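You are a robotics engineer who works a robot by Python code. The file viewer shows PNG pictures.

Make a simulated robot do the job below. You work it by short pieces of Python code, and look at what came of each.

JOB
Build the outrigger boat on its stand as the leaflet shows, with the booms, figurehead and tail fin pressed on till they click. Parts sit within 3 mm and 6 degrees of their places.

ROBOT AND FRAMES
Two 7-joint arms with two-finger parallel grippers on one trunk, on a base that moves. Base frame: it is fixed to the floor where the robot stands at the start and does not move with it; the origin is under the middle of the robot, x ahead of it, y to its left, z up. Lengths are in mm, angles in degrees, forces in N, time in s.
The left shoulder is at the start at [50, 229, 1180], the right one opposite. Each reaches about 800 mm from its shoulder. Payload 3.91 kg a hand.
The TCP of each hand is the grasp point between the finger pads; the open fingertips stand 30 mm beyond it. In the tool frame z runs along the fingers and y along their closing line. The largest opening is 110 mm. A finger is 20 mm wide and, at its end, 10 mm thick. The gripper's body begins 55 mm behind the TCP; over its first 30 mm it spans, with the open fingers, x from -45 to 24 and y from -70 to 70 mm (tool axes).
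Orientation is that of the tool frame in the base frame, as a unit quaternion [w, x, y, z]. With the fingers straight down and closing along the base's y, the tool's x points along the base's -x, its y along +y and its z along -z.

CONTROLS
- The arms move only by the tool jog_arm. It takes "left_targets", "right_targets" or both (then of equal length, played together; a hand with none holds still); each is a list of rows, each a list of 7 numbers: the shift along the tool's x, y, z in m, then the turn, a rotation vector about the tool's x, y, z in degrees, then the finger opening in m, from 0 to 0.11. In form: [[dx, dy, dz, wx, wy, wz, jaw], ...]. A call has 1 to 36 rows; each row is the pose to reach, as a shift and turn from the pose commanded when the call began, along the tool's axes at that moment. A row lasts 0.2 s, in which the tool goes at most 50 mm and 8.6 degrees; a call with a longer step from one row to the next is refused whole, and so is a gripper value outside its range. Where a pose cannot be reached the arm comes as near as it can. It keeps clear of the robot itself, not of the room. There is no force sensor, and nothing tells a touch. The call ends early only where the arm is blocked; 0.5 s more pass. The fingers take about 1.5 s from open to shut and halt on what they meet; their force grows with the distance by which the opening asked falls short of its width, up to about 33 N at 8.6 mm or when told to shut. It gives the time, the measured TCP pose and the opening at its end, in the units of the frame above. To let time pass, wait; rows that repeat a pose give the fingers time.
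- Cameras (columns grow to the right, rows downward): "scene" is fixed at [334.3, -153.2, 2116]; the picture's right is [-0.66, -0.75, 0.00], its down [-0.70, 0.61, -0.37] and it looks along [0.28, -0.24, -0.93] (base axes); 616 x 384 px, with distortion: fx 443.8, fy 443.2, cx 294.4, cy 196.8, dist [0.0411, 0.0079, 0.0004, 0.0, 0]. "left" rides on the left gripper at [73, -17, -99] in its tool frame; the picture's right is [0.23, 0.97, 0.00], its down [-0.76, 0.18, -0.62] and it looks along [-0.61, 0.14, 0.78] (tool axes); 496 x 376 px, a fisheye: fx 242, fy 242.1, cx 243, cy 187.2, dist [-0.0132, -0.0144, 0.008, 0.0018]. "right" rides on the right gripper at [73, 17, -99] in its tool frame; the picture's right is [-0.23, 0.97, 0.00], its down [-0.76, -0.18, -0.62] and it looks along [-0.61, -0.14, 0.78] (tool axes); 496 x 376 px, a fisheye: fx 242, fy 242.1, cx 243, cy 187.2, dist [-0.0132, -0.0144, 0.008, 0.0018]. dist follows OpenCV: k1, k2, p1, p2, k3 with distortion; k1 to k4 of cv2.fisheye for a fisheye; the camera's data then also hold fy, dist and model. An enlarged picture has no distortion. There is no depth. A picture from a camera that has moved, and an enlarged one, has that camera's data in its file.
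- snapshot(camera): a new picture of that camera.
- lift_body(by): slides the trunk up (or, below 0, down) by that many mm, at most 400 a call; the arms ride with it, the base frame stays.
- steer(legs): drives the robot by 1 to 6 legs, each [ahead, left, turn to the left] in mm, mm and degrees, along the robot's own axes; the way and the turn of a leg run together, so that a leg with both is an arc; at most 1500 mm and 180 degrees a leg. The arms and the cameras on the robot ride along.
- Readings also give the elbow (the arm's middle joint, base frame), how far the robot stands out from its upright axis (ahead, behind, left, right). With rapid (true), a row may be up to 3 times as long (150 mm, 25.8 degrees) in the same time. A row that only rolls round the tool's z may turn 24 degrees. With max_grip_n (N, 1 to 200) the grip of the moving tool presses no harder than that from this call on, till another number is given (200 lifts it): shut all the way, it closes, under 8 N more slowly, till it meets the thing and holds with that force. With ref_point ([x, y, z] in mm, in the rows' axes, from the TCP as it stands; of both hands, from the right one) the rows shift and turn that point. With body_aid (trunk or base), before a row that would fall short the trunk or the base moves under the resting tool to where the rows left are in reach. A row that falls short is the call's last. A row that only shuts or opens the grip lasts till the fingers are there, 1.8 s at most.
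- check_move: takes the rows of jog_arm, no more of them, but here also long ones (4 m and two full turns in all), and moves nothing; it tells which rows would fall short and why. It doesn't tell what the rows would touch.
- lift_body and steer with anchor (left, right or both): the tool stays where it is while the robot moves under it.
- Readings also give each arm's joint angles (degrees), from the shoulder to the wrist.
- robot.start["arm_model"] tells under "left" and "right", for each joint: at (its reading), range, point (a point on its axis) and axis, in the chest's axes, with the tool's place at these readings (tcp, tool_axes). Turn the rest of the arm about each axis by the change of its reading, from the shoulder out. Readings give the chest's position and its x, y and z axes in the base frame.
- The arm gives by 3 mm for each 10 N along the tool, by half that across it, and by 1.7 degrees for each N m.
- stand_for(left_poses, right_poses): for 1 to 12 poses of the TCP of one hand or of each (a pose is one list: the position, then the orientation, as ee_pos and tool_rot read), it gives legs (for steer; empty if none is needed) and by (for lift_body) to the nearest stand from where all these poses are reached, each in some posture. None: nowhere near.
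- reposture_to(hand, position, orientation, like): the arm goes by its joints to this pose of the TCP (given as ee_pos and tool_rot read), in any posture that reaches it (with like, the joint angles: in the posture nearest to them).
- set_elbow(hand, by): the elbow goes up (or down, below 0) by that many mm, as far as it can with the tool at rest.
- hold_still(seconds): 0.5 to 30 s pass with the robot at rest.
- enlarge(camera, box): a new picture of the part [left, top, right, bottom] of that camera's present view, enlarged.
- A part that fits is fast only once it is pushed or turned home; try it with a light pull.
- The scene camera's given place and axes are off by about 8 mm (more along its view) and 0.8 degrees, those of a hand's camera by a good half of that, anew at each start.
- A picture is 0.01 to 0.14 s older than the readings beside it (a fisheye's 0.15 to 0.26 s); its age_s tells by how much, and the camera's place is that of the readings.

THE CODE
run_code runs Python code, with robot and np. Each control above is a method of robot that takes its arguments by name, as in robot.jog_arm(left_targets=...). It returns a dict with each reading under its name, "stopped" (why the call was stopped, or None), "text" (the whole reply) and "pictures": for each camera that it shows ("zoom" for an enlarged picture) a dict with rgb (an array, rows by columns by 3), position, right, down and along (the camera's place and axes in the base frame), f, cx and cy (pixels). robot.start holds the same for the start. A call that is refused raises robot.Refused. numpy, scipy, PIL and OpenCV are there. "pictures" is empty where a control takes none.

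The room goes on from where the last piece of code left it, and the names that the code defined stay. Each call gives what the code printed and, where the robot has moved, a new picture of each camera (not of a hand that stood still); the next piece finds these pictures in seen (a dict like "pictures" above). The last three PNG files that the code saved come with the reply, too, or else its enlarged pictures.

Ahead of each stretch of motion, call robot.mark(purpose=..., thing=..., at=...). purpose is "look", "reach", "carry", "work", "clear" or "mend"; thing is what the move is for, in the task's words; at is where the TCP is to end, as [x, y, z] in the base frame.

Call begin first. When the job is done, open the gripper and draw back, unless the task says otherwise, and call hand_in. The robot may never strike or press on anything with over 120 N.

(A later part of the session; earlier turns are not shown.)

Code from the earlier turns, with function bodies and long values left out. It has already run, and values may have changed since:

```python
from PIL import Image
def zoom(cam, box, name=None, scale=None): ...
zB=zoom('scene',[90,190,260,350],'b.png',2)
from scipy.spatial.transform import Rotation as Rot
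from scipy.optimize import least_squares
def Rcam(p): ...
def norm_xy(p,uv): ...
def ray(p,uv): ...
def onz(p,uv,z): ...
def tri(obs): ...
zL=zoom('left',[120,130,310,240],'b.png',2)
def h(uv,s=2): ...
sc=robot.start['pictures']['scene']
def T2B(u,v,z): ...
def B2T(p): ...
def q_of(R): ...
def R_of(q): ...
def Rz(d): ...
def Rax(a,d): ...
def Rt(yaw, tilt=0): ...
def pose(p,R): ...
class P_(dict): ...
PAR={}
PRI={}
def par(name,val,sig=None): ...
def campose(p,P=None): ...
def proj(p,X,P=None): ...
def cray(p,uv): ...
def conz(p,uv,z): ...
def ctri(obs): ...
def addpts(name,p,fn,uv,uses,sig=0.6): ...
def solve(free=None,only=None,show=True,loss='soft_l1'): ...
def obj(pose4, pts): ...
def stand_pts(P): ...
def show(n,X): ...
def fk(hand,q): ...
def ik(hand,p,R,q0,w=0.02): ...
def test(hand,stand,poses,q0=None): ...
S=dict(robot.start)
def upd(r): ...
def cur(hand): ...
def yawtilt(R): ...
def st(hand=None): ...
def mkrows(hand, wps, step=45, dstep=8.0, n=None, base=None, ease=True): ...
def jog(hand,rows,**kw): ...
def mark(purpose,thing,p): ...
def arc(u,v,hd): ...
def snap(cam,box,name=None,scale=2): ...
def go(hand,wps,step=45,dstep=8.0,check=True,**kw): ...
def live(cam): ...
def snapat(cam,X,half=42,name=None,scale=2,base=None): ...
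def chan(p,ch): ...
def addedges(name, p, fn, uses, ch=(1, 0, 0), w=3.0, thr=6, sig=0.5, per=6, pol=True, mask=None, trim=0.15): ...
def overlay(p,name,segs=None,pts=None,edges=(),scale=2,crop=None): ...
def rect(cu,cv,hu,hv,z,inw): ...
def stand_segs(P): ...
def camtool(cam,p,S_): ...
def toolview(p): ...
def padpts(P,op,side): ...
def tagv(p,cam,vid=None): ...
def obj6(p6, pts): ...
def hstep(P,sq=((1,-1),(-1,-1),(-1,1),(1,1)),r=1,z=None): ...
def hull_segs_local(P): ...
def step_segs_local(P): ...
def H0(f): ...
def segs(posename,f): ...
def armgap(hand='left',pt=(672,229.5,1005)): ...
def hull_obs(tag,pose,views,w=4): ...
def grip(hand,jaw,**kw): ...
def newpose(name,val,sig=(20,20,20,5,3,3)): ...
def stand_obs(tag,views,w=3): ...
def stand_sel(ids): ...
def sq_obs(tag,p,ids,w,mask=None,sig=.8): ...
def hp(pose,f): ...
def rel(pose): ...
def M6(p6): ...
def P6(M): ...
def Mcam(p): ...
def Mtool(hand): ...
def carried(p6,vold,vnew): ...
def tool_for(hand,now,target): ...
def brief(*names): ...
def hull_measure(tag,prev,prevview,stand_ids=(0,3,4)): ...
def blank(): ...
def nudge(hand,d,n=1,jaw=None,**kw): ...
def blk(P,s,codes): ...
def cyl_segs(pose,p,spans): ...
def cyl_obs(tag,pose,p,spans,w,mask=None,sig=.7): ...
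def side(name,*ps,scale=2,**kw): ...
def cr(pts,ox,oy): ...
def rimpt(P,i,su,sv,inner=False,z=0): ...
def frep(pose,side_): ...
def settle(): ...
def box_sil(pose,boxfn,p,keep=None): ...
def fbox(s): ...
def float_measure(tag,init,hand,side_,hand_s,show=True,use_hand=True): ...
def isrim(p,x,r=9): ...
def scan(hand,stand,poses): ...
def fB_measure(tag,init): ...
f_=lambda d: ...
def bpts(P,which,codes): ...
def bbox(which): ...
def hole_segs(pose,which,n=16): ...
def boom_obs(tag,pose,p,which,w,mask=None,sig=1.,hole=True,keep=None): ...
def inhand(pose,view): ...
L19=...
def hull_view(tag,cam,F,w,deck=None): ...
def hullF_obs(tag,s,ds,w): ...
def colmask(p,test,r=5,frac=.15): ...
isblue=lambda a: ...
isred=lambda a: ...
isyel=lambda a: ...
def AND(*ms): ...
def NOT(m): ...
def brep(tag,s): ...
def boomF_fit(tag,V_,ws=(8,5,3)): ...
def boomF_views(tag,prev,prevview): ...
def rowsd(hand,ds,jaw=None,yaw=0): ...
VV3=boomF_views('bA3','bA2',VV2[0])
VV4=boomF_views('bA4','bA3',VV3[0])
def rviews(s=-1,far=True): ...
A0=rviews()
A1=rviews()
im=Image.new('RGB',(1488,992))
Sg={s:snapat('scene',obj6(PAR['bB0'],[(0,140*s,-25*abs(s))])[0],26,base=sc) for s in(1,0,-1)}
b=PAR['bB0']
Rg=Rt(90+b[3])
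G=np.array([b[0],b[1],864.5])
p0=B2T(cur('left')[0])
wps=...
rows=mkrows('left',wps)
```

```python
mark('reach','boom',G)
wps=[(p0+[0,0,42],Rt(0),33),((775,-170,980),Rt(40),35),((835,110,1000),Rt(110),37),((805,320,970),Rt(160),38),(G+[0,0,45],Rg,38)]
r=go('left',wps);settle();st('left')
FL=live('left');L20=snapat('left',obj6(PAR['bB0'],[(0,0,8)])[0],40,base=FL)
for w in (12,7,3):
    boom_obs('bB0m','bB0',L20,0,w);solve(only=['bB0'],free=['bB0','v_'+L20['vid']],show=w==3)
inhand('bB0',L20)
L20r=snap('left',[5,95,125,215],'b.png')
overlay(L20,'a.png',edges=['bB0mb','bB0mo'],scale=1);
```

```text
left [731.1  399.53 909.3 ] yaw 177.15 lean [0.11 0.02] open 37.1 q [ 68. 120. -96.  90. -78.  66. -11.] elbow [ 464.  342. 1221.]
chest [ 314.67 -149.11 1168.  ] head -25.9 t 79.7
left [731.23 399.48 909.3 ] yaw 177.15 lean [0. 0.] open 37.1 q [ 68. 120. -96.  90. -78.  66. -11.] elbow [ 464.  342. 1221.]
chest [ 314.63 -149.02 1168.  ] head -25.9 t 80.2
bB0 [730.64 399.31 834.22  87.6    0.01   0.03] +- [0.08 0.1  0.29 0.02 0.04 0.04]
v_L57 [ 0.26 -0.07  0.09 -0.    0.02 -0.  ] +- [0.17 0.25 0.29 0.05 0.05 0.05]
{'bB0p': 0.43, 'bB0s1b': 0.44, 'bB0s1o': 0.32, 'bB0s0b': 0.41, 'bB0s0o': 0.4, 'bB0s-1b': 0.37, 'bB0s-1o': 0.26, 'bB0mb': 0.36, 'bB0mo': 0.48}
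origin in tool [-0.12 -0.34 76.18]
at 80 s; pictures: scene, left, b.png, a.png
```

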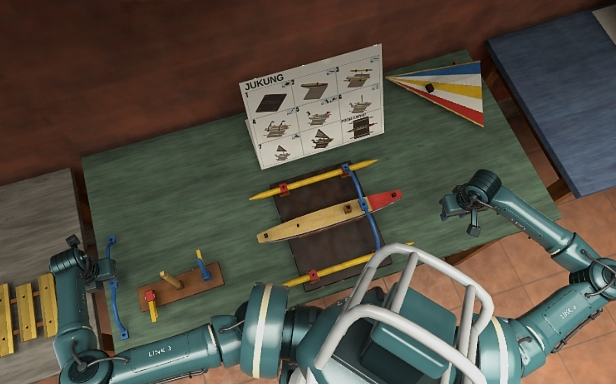

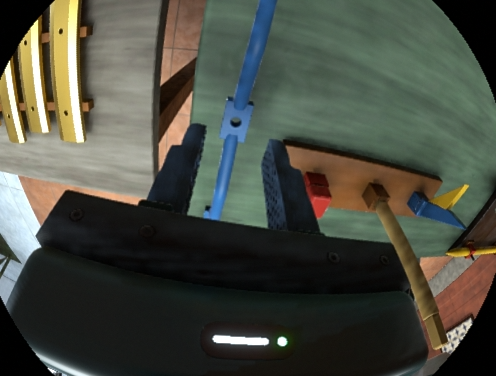

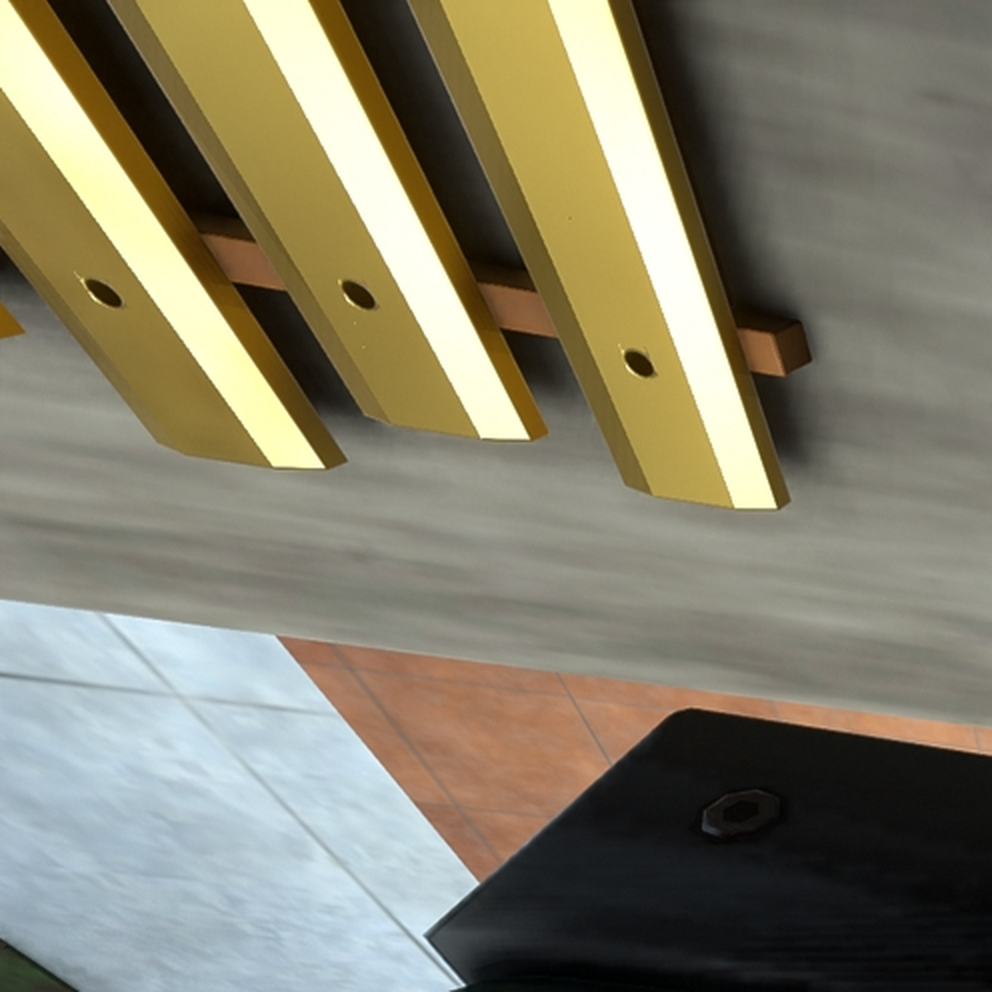

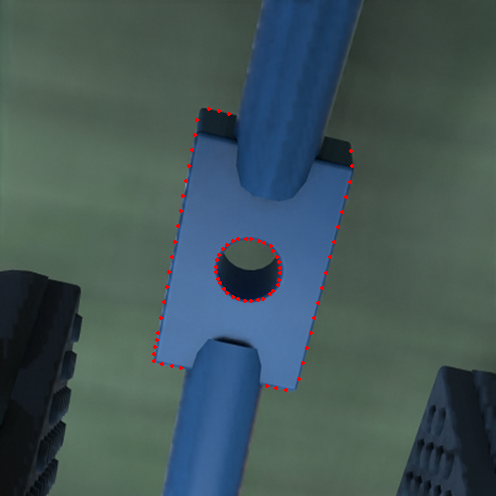

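```python
K1=snap('left',[285,155,355,225]);K2=snap('left',[400,170,475,240]);K3=snap('left',[350,170,410,230]);K4=snap('left',[400,290,470,360])
mark('reach','boom',G)
p0=B2T(cur('left')[0]);G2=p0+[-.1,.3,-43.9]
r=go('left',[(G2+[0,0,13],Rg,34),(G2,Rg,32)],step=25)
r=grip('left',0)
L21=snap('left',[190,100,290,200]);PAR.pop('bB0h',None)
newpose('bB0h',P6(Mcam(L21)@np.linalg.inv(Mcam(L19))@M6(PAR['bA1'])),(3,3,3,.3,.3,.3))
for w in (12,7,3):
    boom_obs('bB0hc','bB0h',L21,0,w,keep=lambda a,b:a[1]==b[1]);solve(only=['bB0h'],free=['bB0h'],show=w==3)
inhand('bB0h',L21)
pA=B2T(obj6(PAR['hullF'],[(0,100,0)])[0]);tgtB=np.array([pA[0],pA[1],pA[2]+23.5,90.15,0,0])
t=tool_for('left',PAR['bB0h'],tgtB);print(t[0],yawtilt(t[1]))
wps=[((735,399,925),Rg),((850,368,987),Rt(179)),((884,255,995),Rt(180)),((866,125,994),Rt(180)),((770,-30,985),Rt(180)),(t[0]+[2,10,26],t[1]),t]
rows=mkrows('left',wps);print(len(rows),robot.check_move(left_targets=rows)['text'])
side('a.png',overlay(L21,None,edges=['bB0hcb','bB0hco'],scale=1),K1,K2,scale=1)
```

```text
left [731.47 399.69 864.9 ] yaw 177.84 lean [-0.02  0.11] open 31.6 q [  68.  116. -103.   87.  -77.   58.  -11.] elbow [ 481.  343. 1212.]
chest [ 314.63 -149.02 1168.  ] head -25.9 t 81.3
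left [731.47 399.69 864.8 ] yaw 177.84 lean [-0.02  0.11] open 18.8 q [  68.  116. -103.   87.  -77.   58.  -11.] elbow [ 481.  343. 1212.]
chest [ 314.63 -149.02 1168.  ] head -25.9 t 82.0
bB0h [731.09 400.25 833.53  88.06  -0.34   0.33] +- [0.21 0.08 0.36 0.24 0.28 0.27]
{'bB0hcb': 0.49, 'bB0hco': 0.75}
origin in tool [-0.08 -0.16 31.78]
[ 718.51 -138.8   932.33] (np.float64(179.93011430642142), array([ 0.31, -0.23]))
19 every row is in reach
at 82 s; pictures: scene, left, a.png
```

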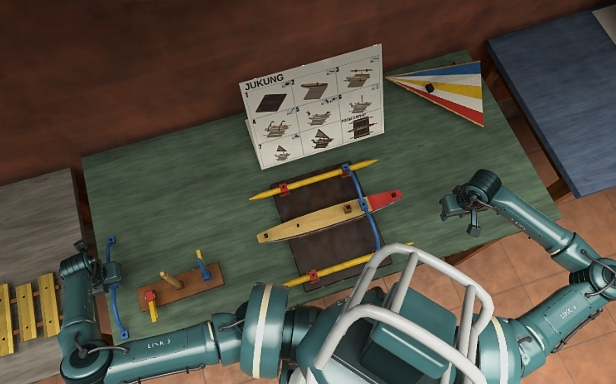

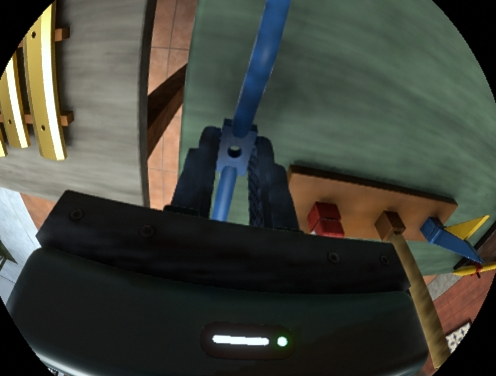

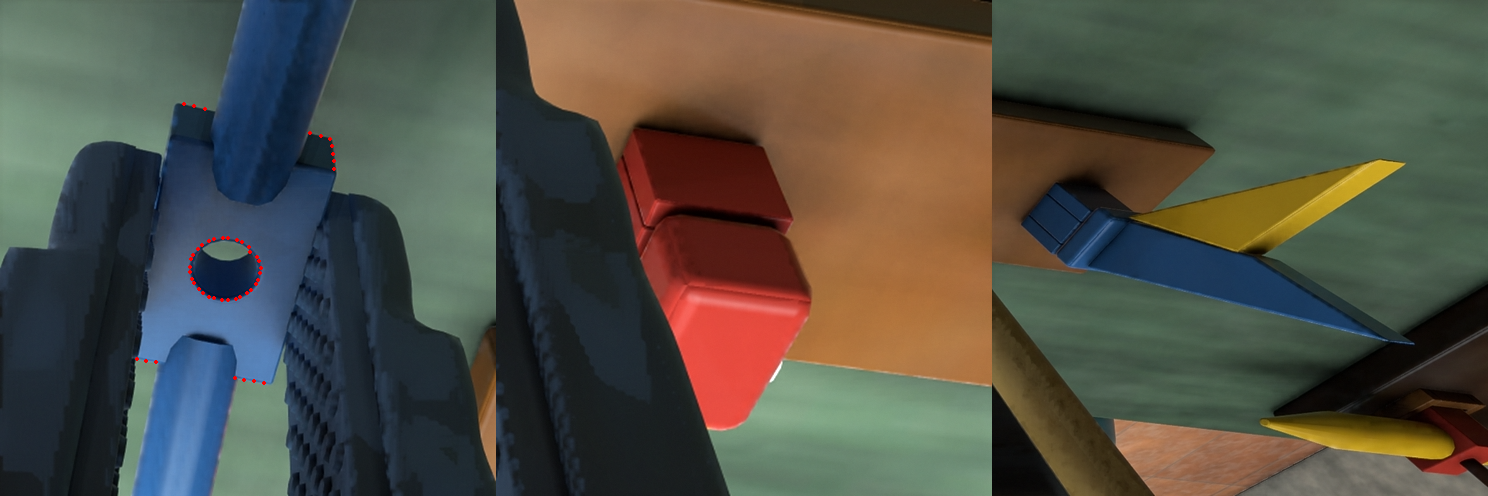

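```python
t=(np.array([718.6,-138.6,932.8]),Rt(180.1))
mark('carry','boom',t[0])
wps=[((735,399,925),Rg),((850,368,987),Rt(179)),((884,255,995),Rt(180)),((866,125,994),Rt(180)),((770,-30,985),Rt(180)),(t[0]+[2,10,26],t[1]),t]
r=go('left',wps,step=44);settle();st('left')
def boomA_views(tag,prev,prevview):
    FL=live('left');FR=live('right');L=snap('left',[190,100,290,200]);pr=carried(PAR[prev],prevview,L);newpose(tag,pr,(2,2,2,.6,.6,.6))
    Ls=snapat('left',obj6(PAR['hullF'],[(0,-50,20)])[0],35,base=FL);Ld=snap('left',[290,110,440,240]);Le=snap('left',[60,60,215,205])
    Sn=snapat('scene',obj6(pr,[(0,140,-30)])[0],26,base=sc);Sf=snapat('scene',obj6(pr,[(0,-140,-30)])[0],26,base=sc)
    return (L,Ls,Ld,Le,Sn,Sf,FL,FR)
WW=boomA_views('bB1','bB0h',L21)
side('a.png',overlay(WW[1],None,segs('hullF',step_segs_local)(PAR),scale=1),overlay(WW[2],None,segs('hullF',hull_segs_local)(PAR),scale=1),overlay(WW[3],None,segs('hullF',hull_segs_local)(PAR),scale=1))
side('b.png',overlay(WW[4],None,box_sil('bB1',bbox(1),WW[4])(PAR),scale=1),overlay(WW[5],None,box_sil('bB1',bbox(-1),WW[5])(PAR),scale=1))
```

```text
left [ 720.61 -136.52  935.5 ] yaw 179.96 lean [-0.11 -0.02] open 18.8 q [  66.   52.  -73.  125. -102.   97.   96.] elbow [ 732.  162. 1093.]
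chest [ 314.78 -150.15 1170.2 ] head -25.9 t 86.2
left [ 720.66 -136.39  936.  ] yaw 179.96 lean [-0.11 -0.02] open 18.8 q [  66.   52.  -73.  125. -102.   97.   96.] elbow [ 732.  165. 1095.]
chest [ 314.73 -150.28 1170.2 ] head -25.9 t 86.7
at 87 s; pictures: scene, left, a.png, b.png
```

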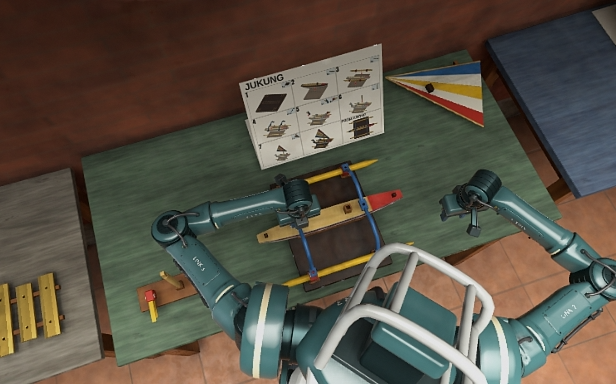

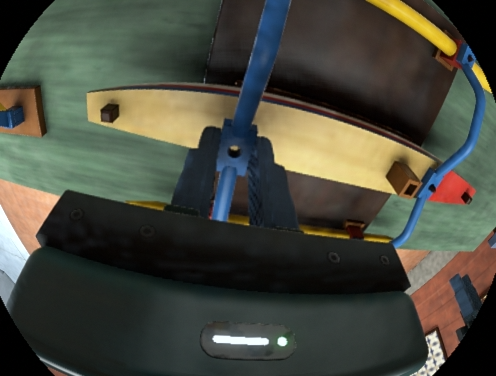

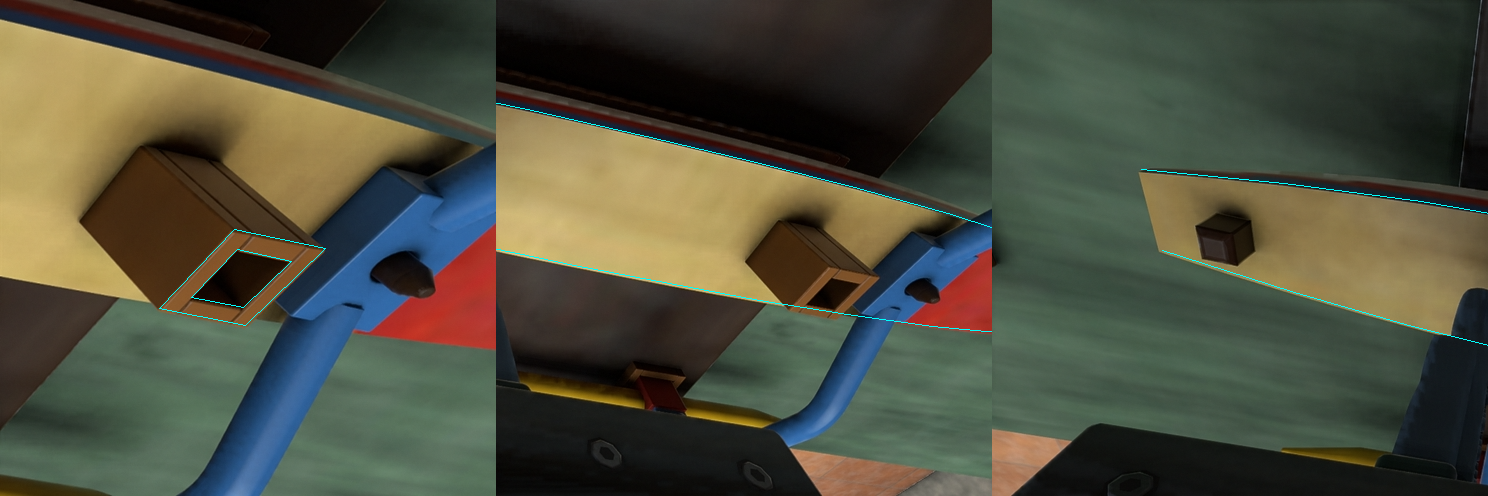

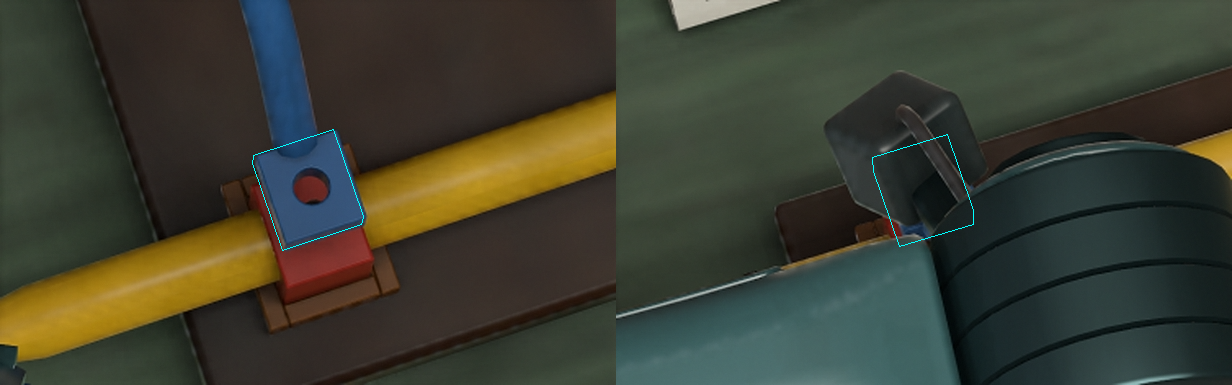

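```python
def stern_seg(P): 
    w=P['hw'][0];return np.array([[(w,220,0),(-w,220,0),(0,200,0)]],float)
def boomA_fit(tag,V_,ws=(8,5,3)):
    L,Ls,Ld,Le,Sn,Sf=V_[:6];fr=[tag,'v_'+L['vid'],'hullF']
    for w in ws:
        hullF_obs(tag+'L',Ls,[(Le,lambda x:x[0]<440),(Ld,AND(colmask(Ld,isyel),lambda x:x[0]<250))],w*.7)
        addedges(tag+'Lst',Le,segs('hullF',stern_seg),['hullF','hw'],w=w*.7,sig=.7)
        boom_obs(tag+'c',tag,L,0,w,keep=lambda a,b:a[1]==b[1])
        boom_obs(tag+'n',tag,Sn,1,w*.6,sig=.8)
        solve(only=[tag],free=fr,show=w==ws[-1])
    side('a.png',overlay(L,None,edges=[tag+'cb',tag+'co'],scale=1),overlay(Sn,None,edges=[tag+'nb',tag+'no'],crop=(366,135,866,635)),overlay(Le,None,edges=[tag+'LD0',tag+'Lst'],scale=1))
boomA_fit('bB1',WW);brep('bB1',1);inhand('bB1',WW[0]);
```

```text
bB1 [ 719.62 -137.07  903.7    89.97    0.15    0.81] +- [0.07 0.23 0.32 0.11 0.32 0.35]
hullF [ 718.59 -238.11  877.73    0.27    0.03    0.01] +- [0.2  0.24 0.24 0.05 0.05 0.05]
v_L61 [ 0.45 -0.14  0.35  0.03  0.01  0.02] +- [0.27 0.24 0.22 0.05 0.04 0.04]
{'bB1LM': 0.54, 'bB1LD0': 0.1, 'bB1LD1': 0.24, 'bB1Lst': 0.03, 'bB1cb': 0.36, 'bB1co': 0.73, 'bB1nb': 0.37, 'bB1no': 0.47}
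hole - peg base (near, mid, far)
 [[ 1.19  1.33 30.01]
 [ 1.51  1.04 25.96]
 [ 0.69  0.97 26.01]]
origin in tool [-0.26 -0.09 32.02]
at 87 s; pictures: a.png
```

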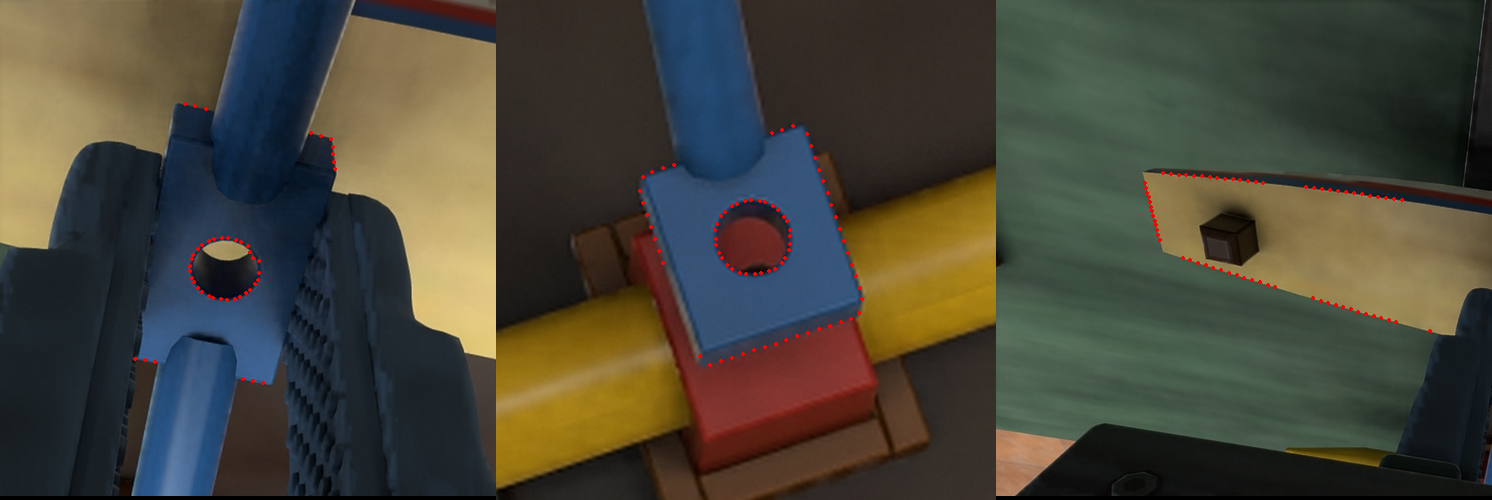

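```python
r=jog('left',rowsd('left',[(-1.2,-1.0,-4),(-1.2,-1.0,-8),(-1.2,-1.0,-12),(-1.2,-1.0,-15)],yaw=.05));st('left');settle()
WW2=boomA_views('bB2','bB1',WW[0]);PRI['bB2'][0][5]=0.2;PRI['bB2'][1][5]=.25
boomA_fit('bB2',WW2);brep('bB2',1);inhand('bB2',WW2[0]);
```

```text
left [ 720.7  -139.84  919.5 ] yaw 179.96 lean [-0.25  0.07] open 18.8 q [  65.   52.  -74.  124. -105.   95.   96.] elbow [ 732.  162. 1086.]
chest [ 314.82 -150.24 1170.2 ] head -25.9 t 87.9
bB2 [ 718.83 -139.31  888.1    90.02    0.14    0.12] +- [0.07 0.23 0.32 0.11 0.33 0.21]
hullF [ 718.85 -238.35  877.47    0.27    0.03   -0.01] +- [0.19 0.24 0.24 0.05 0.05 0.05]
v_L63 [-0.1   0.15 -0.02  0.02 -0.03  0.03] +- [0.27 0.23 0.22 0.05 0.04 0.04]
{'bB2LM': 0.64, 'bB2LD0': 0.1, 'bB2LD1': 0.28, 'bB2Lst': 0.06, 'bB2cb': 0.44, 'bB2co': 0.55, 'bB2nb': 0.57, 'bB2no': 0.32}
hole - peg base (near, mid, far)
 [[ 0.77 -1.01 12.71]
 [ 0.44 -0.96 10.64]
 [ 0.31 -1.14 12.1 ]]
origin in tool [-0.31 -0.01 32.07]
at 88 s; pictures: scene, left, a.png
```

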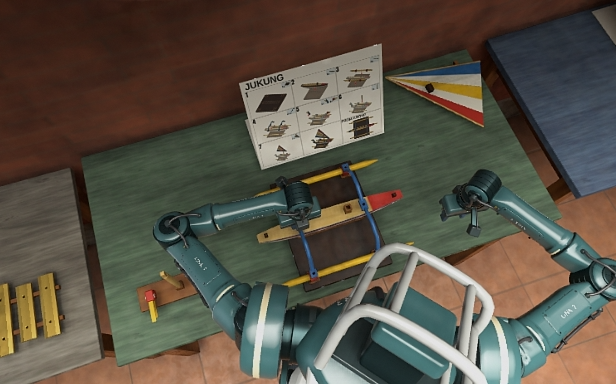

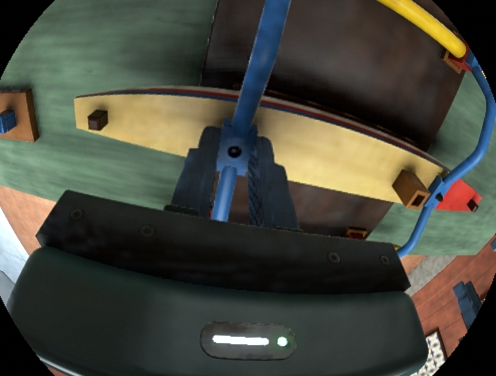

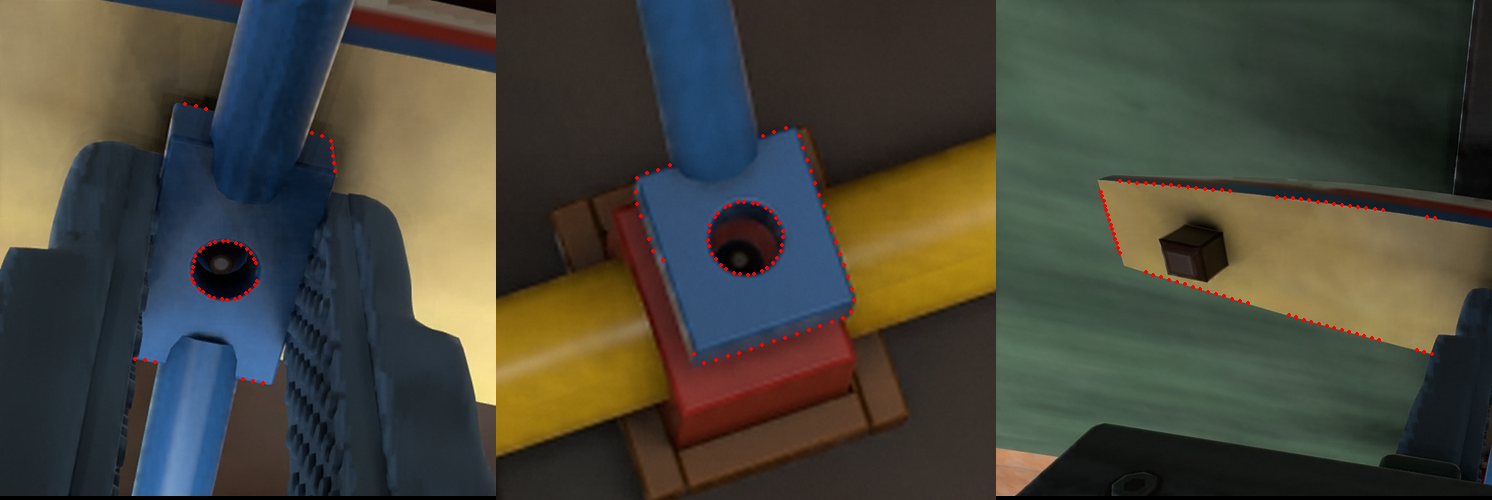

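```python
mark('work','boom',(719.5,-138.8,909))
r=jog('left',rowsd('left',[(-.4,.6,-3),(-.4,.6,-7),(-.4,.6,-11),(-.4,.6,-15),(-.4,.6,-17.5)]));st('left');settle()
WW3=boomA_views('bB3','bB2',WW2[0]);PRI['bB3'][0][5]=0.;PRI['bB3'][1][5]=.25
boomA_fit('bB3',WW3,ws=(6,4,3));brep('bB3',1);inhand('bB3',WW3[0])
FL=WW3[6];kq=obj(PAR['stand'],[(18,100,3)])[0];B0=snapat('left',kq,30,base=FL);B0c=WW3[0];B0n=WW3[4]
```

```text
left [ 718.82 -139.23  909.4 ] yaw 179.96 lean [-0.11 -0.02] open 18.8 q [  65.   52.  -76.  124. -106.   93.   96.] elbow [ 732.  162. 1090.]
chest [ 314.28 -148.95 1169.9 ] head -25.9 t 89.5
bB3 [ 718.14 -138.82  877.7    90.02   -0.09    0.12] +- [0.07 0.24 0.33 0.12 0.35 0.22]
hullF [ 718.72 -238.44  877.42    0.29    0.03   -0.01] +- [0.2  0.24 0.24 0.05 0.05 0.05]
v_L65 [-0.24 -0.01 -0.3   0.03 -0.04  0.04] +- [0.27 0.23 0.22 0.05 0.04 0.04]
{'bB3LM': 0.59, 'bB3LD0': 0.12, 'bB3LD1': 0.23, 'bB3Lst': 0.07, 'bB3cb': 0.3, 'bB3co': 0.92, 'bB3nb': 0.59, 'bB3no': 0.53}
hole - peg base (near, mid, far)
 [[ 0.08 -0.39  2.31]
 [-0.08 -0.38  0.3 ]
 [-0.38 -0.53  1.7 ]]
origin in tool [-0.37 -0.06 32.27]
at 90 s; pictures: scene, left, a.png
```

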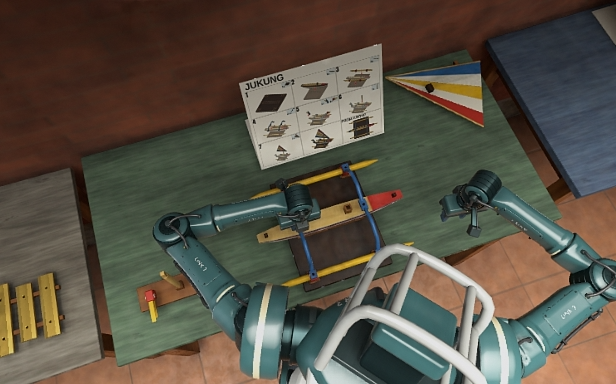

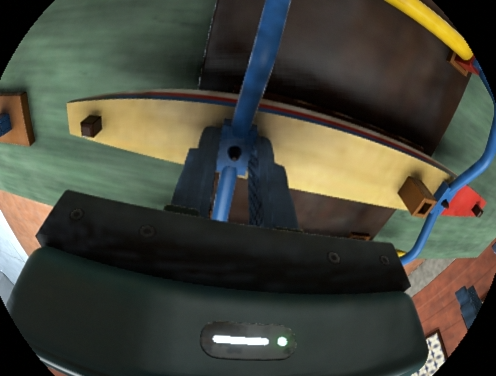

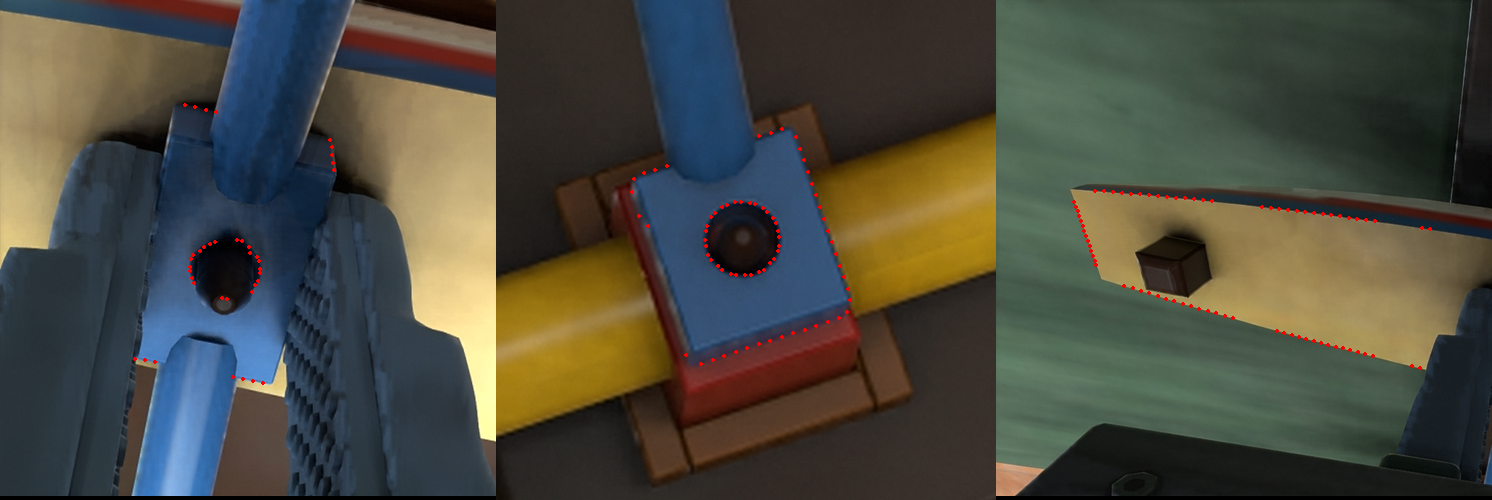

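```python
c0=snap('left',[60,85,150,175]);FR=live('right');kq=obj(PAR['stand'],[(-16,60,5)])[0];print(proj(FR,kq));d0=snapat('left',obj(PAR['stand'],[(140,-100,20)])[0],20)
r=jog('left',rowsd('left',[(0,0,5),(0,0,9),(0,0,11)]));st('left');settle();st('left')
c1=snap('left',[60,85,150,175]);c2=snap('left',[190,100,290,200])
im=Image.new('RGB',(992,992))
for i,p in enumerate([c0,B0c,c1,c2]): im.paste(Image.fromarray(p['rgb']),(496*(i%2),496*(i//2)))
im.save('a.png')
```

```text
[[493.25 119.3 ]]
left [ 720.81 -137.52  910.8 ] yaw 179.96 lean [-0.29  0.29] open 18.8 q [  65.   52.  -76.  124. -105.   94.   96.] elbow [ 728.  163. 1090.]
chest [ 314.6  -149.47 1169.2 ] head -25.9 t 90.9
left [ 720.94 -137.57  911.  ] yaw 179.96 lean [-0.29  0.29] open 18.8 q [  65.   52.  -76.  124. -105.   94.   96.] elbow [ 728.  163. 1090.]
chest [ 314.66 -149.33 1169.4 ] head -25.9 t 91.4
at 91 s; pictures: scene, left, a.png
```

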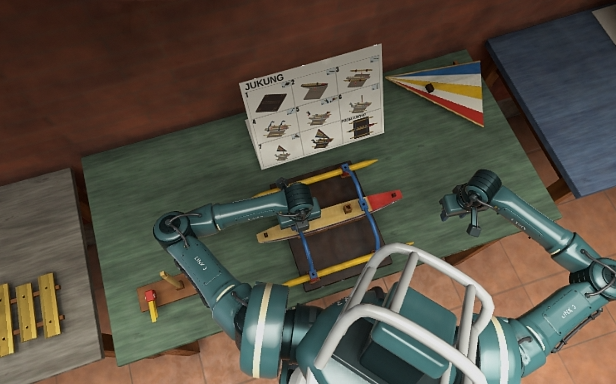

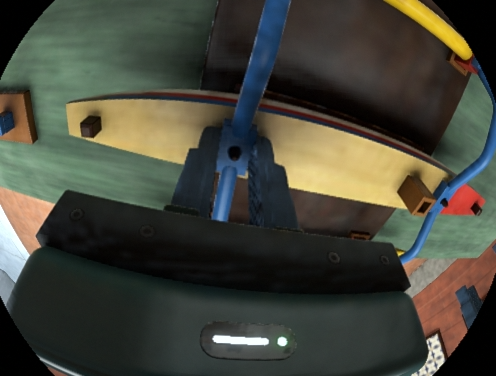

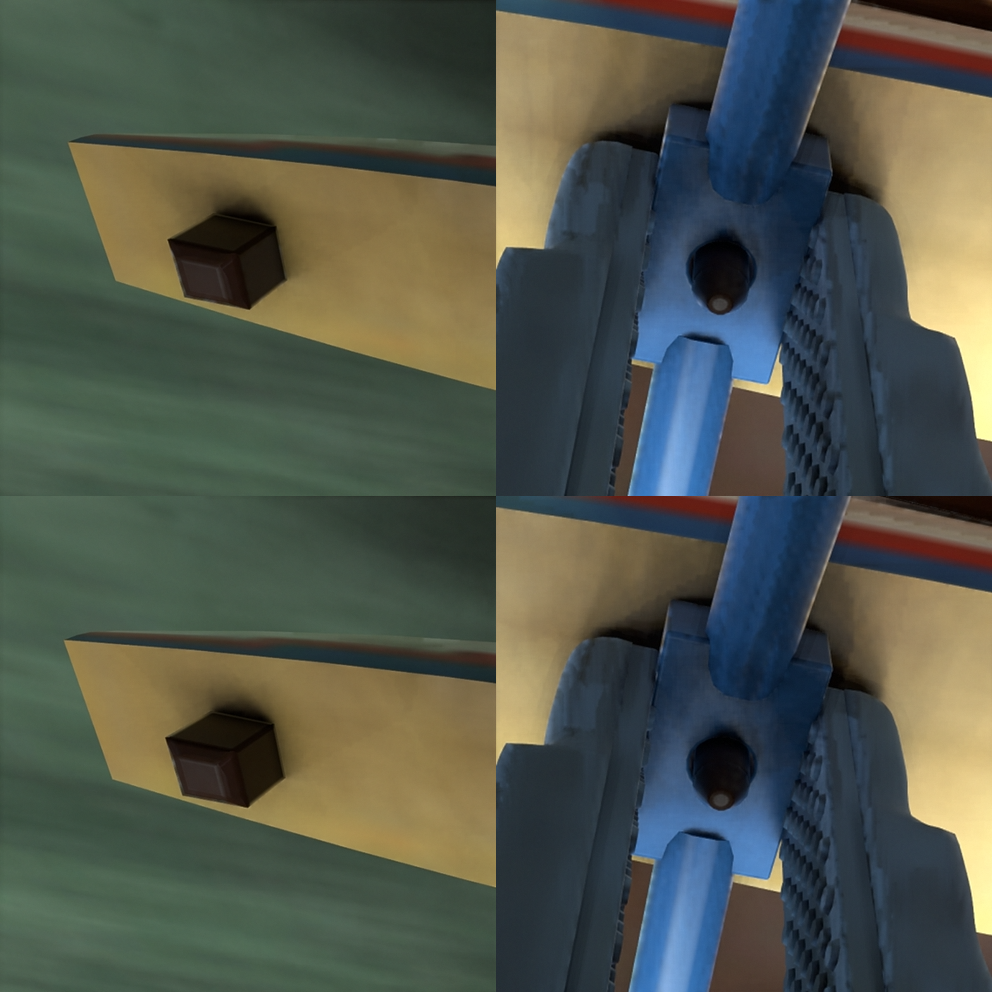

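```python
pr=PAR['bB3'];Sn1=snapat('scene',obj6(carried(PAR['bB2'],WW2[0],WW3[0]),[(0,140,-30)])[0],26,base=sc)
d1=snapat('left',obj(PAR['stand'],[(140,-100,20)])[0],20)
side('a.png',overlay(B0n,None,crop=(416,185,816,585)),overlay(Sn1,None,crop=(416,185,816,585)))
Sfig=snapat('scene',T2B(655,312,845),32,base=sc);Sfin=snapat('scene',T2B(690,150,860),32,base=sc)
side('b.png',Sfig,scale=2);side('c.png',Sfin,scale=2)
```

```text
at 91 s; pictures: a.png, b.png, c.png
```

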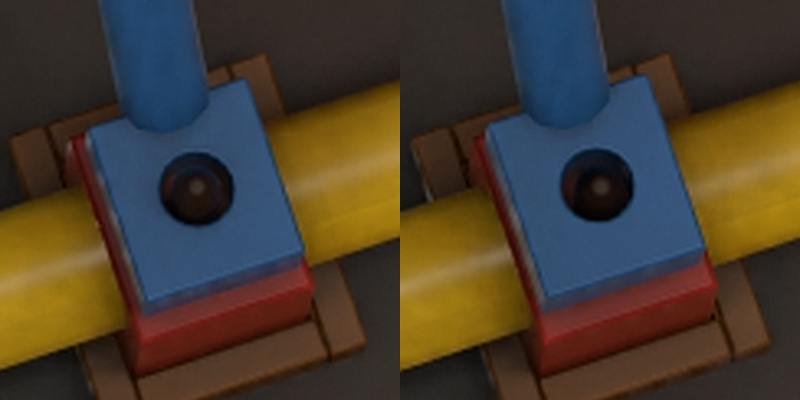

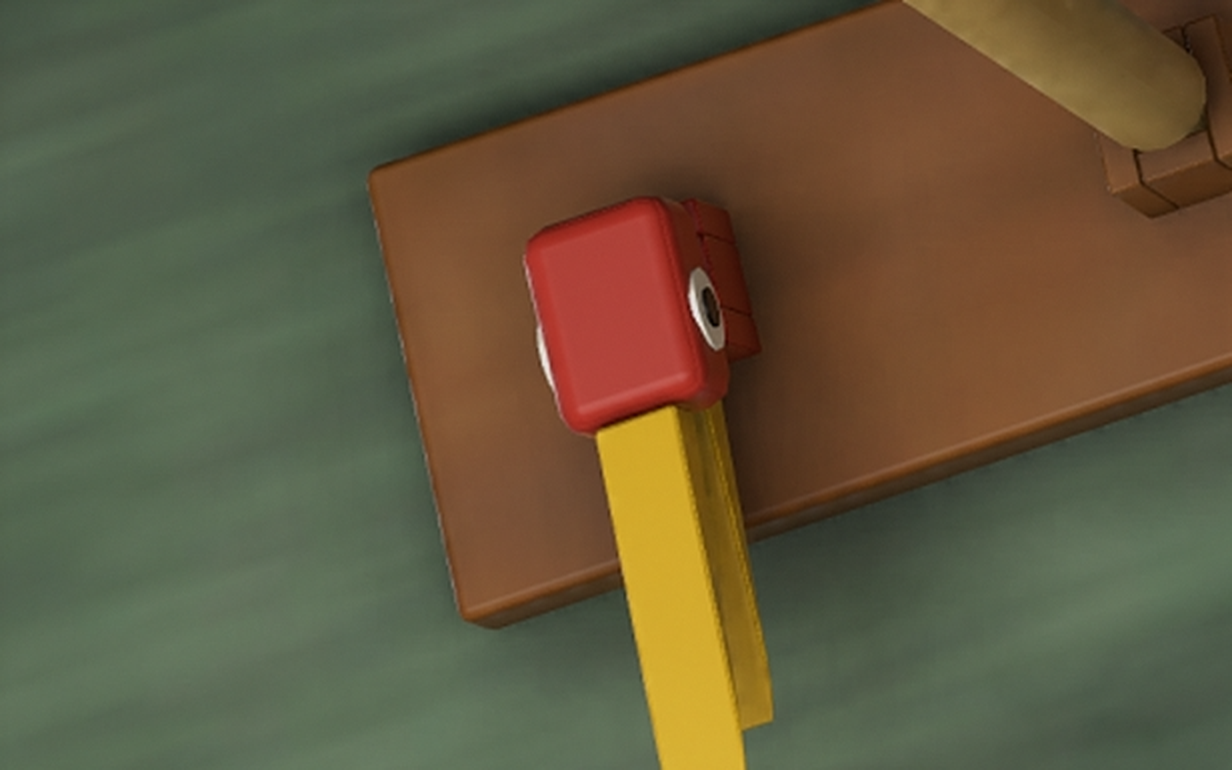

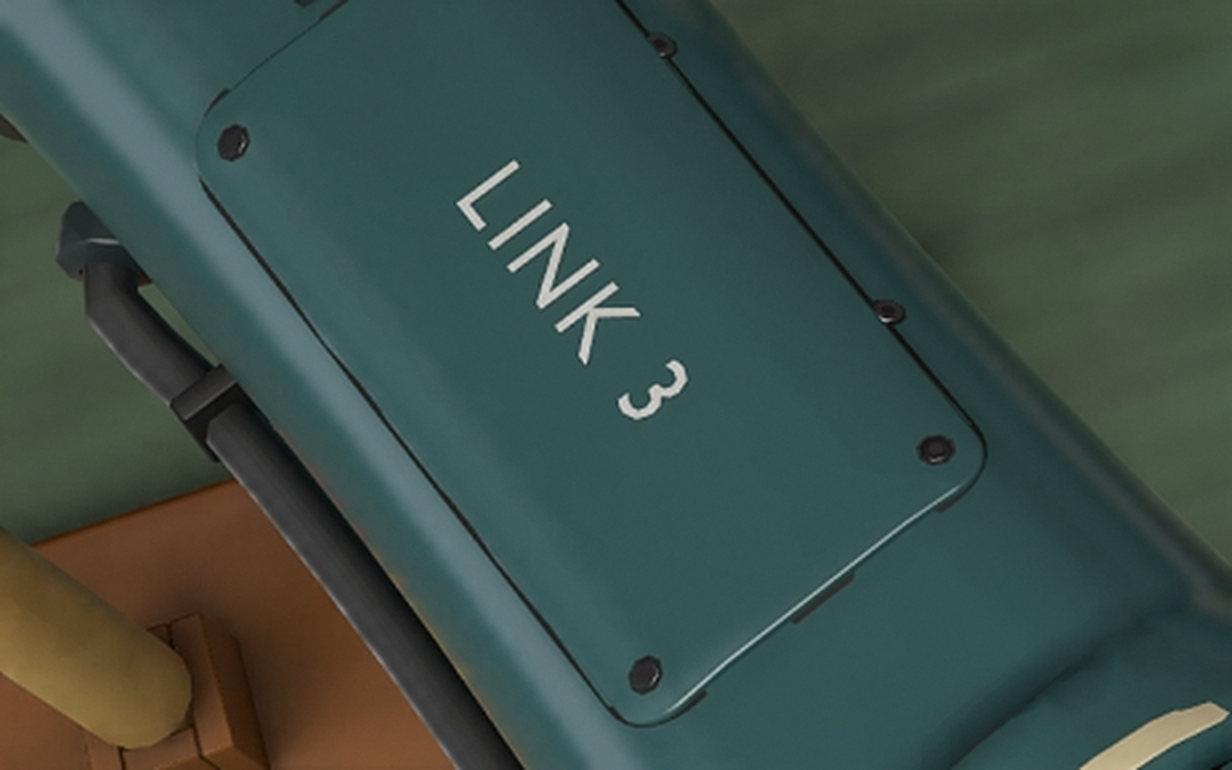

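```python
r=jog('left',rowsd('left',[(-.8,-.6,-4.5)]));st('left')
mark('clear','boom',(720,-138,955))
r=jog('left',rowsd('left',[(0,0,1.5)],jaw=34))
def chk(hand,wps):
    rows=mkrows(hand,wps,step=200,dstep=25,ease=False);return len(rows),robot.check_move(**{hand+'_targets':rows})['text']
print('yaw0',chk('left',[((720,-138,980),Rt(180)),((820,100,1000),Rt(90)),((780,300,990),Rt(20)),((672,310,930),Rt(0)),((672,310,866),Rt(0))]))
print('yaw180',chk('left',[((720,-138,980),Rt(180)),((820,100,1000),Rt(180)),((780,300,990),Rt(180)),((672,310,930),Rt(180)),((672,310,866),Rt(180)),((672,310,950),Rt(180)),((820,100,1000),Rt(200)),((760,-300,990),Rt(250)),((718,-438,930),Rt(270))]))
s_=(314.6,-149.5,-25.9,1169)
for tl in (-20,0,20):
    Ra=Rt(0,tl);Rb=Rt(180,tl)
    scan('left',s_,[(f'pick0 t{tl}',(672,310,866),Ra),('place',(718,-438,930),Rz(90)@Ra),(f'pick180',(672,310,866),Rb),('place',(718,-438,930),Rz(90)@Rb),('fin0',(672,150,860),Ra),('place',(718,-38,925),Rz(90)@Ra),('fin180',(672,150,860),Rb),('place',(718,-38,925),Rz(90)@Rb)])
for tl in (50,65):
    scan('right',s_,[(f'hold y{y} t{tl}',(690,-235,895),Rt(y,tl)) for y in (0,-90,180)]+[(f'side y{y}',(700,-245,895),Rz(25)@Rt(y,tl)) for y in (0,-90,180)])
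blank()
```

```text
left [ 717.24 -139.35  910.2 ] yaw -179.93 lean [-0.04 -0.36] open 18.8 q [  65.   52.  -76.  125. -106.   93.   96.] elbow [ 730.  162. 1084.]
chest [ 314.2  -150.07 1169.9 ] head -25.9 t 92.0
yaw0 (8, 'every row is in reach')
yaw180 (9, 'every row is in reach')
left (314.6, -149.5, -25.9, 1169) pick0 t-20:17(150) place:32(10) pick180:32(9) place:3(-169) fin0:21(-138) place:8(-19) fin180:21(42) place:8(161)
left (314.6, -149.5, -25.9, 1169) pick0 t0:20(152) place:19(4) pick180:23(9) place:0(172) fin0:9(-125) place:10(-4) fin180:9(54) place:X(172)
left (314.6, -149.5, -25.9, 1169) pick0 t20:19(-129) place:X(-10) pick180:17(27) place:X(169) fin0:X(-106) place:15(6) fin180:X(72) place:X(-172)
right (314.6, -149.5, -25.9, 1169) hold y0 t50:8(-62) hold y-90 t50:8(27) hold y180 t50:7(114) side y0:4(-120) side y-90:4(-36) side y180:4(56)
right (314.6, -149.5, -25.9, 1169) hold y0 t65:0(-32) hold y-90 t65:0(58) hold y180 t65:X(148) side y0:26(84) side y-90:X(-109) side y180:X(-21)
at 93 s; pictures: scene, left, z.png
```

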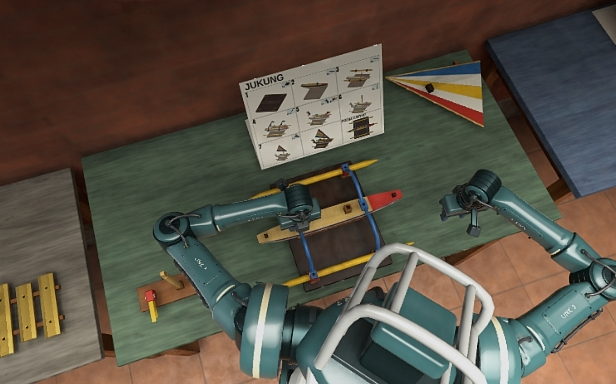

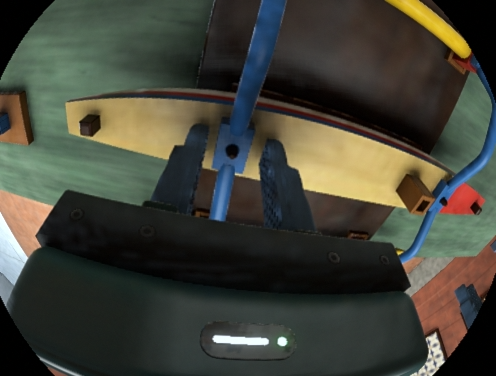

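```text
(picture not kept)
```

```python
def swivels(hand,p,R,j7=-100):
    c=np.array(S['chest position']);A=np.array(S['chest axes']).T;pl=A.T@(T2B(*p)-c);Rl=A.T@R;q=np.array([75,90,-90,100,-90,70,j7],float)
    out=[]
    for j3 in (-140,-120,-100,-80,-60,-40):
        def f(x):
            qq=np.r_[x[:2],j3,x[2:]];t,Rr,_,_=fk(hand,qq);return np.r_[t-pl,200*Rot.from_matrix(Rl@Rr.T).as_rotvec()]
        s=least_squares(f,np.r_[q[:2],q[3:]]);qq=np.r_[s.x[:2],j3,s.x[2:]]
        if s.cost<1: print(np.round(qq),np.round(B2T(A@fk(hand,qq)[2][3]+c)))
print('fig yaw0');swivels('left',(672,310,866),Rt(0),-160)
print('bow yaw90');swivels('left',(718,-438,930),Rt(90),0)
print('bow yaw270');swivels('left',(718,-438,930),Rt(270),170)
print('fin yaw0');swivels('left',(672,150,875),Rt(0),-120)
print('stern yaw90');swivels('left',(718,-38,935),Rt(90),0)
side('a.png',overlay(K1,None),overlay(zL,None,scale=4,crop=(900,950,1500,1450)))
```

```text
fig yaw0
[  55.  125. -100.  114.  -85.   47. -169.] [ 451.  331. 1259.]
[  10.  125.  -80.  114.  -55.   22. -185.] [ 553.  283. 1331.]
bow yaw90
[ 112.  -18. -140.   63.  -37.   58.  -10.] [ 660. -182. 1267.]
[ 102.   -9. -120.   63.  -63.   68.   -0.] [ 699. -156. 1223.]
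[  90.   -5. -100.   63.  -86.   81.    3.] [ 715. -141. 1165.]
[  77.   -5.  -80.   63. -106.   94.    2.] [ 709. -138. 1105.]
[  65.   -9.  -60.   63. -129.  106.   -4.] [ 681. -148. 1051.]
[  55.  -18.  -40.   63. -155.  114.  -16.] [ 634. -170. 1014.]
bow yaw270
[ 112.  -18. -140.   63.  -37.   58.  170.] [ 660. -182. 1267.]
[ 102.   -9. -120.   63.  -63.   68.  180.] [ 699. -156. 1222.]
[  90.   -5. -100.   63.  -86.   81.  183.] [ 715. -141. 1165.]
[  77.   -5.  -80.   63. -106.   94.  182.] [ 709. -138. 1105.]
[  65.   -9.  -60.   63. -129.  106.  176.] [ 681. -148. 1051.]
[  55.  -18.  -40.   63. -155.  114.  164.] [ 634. -170. 1014.]
fin yaw0
[  97.  120. -120.  136. -110.   76. -134.] [ 456.  344. 1143.]
[  67.  115. -100.  136. -107.   62. -130.] [ 490.  341. 1210.]
[  40.  115.  -80.  136. -104.   51. -126.] [ 522.  325. 1258.]
[  10.  120.  -60.  136. -103.   37. -121.] [ 566.  290. 1309.]
stern yaw90
[ 125.   69. -140.  135.  -93.   70.   -3.] [ 682.  241. 1230.]
[ 108.   73. -120.  135.  -95.   77.   -4.] [ 679.  252. 1193.]
[  90.   75. -100.  135.  -97.   83.   -4.] [ 675.  257. 1166.]
[ 71.  75. -80. 135. -99.  87.  -5.] [ 671.  259. 1141.]
[  53.   73.  -60.  135. -101.   93.   -6.] [ 667.  258. 1114.]
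[  35.   69.  -40.  135. -104.  100.   -8.] [ 659.  253. 1076.]
at 93 s; pictures: a.png
```

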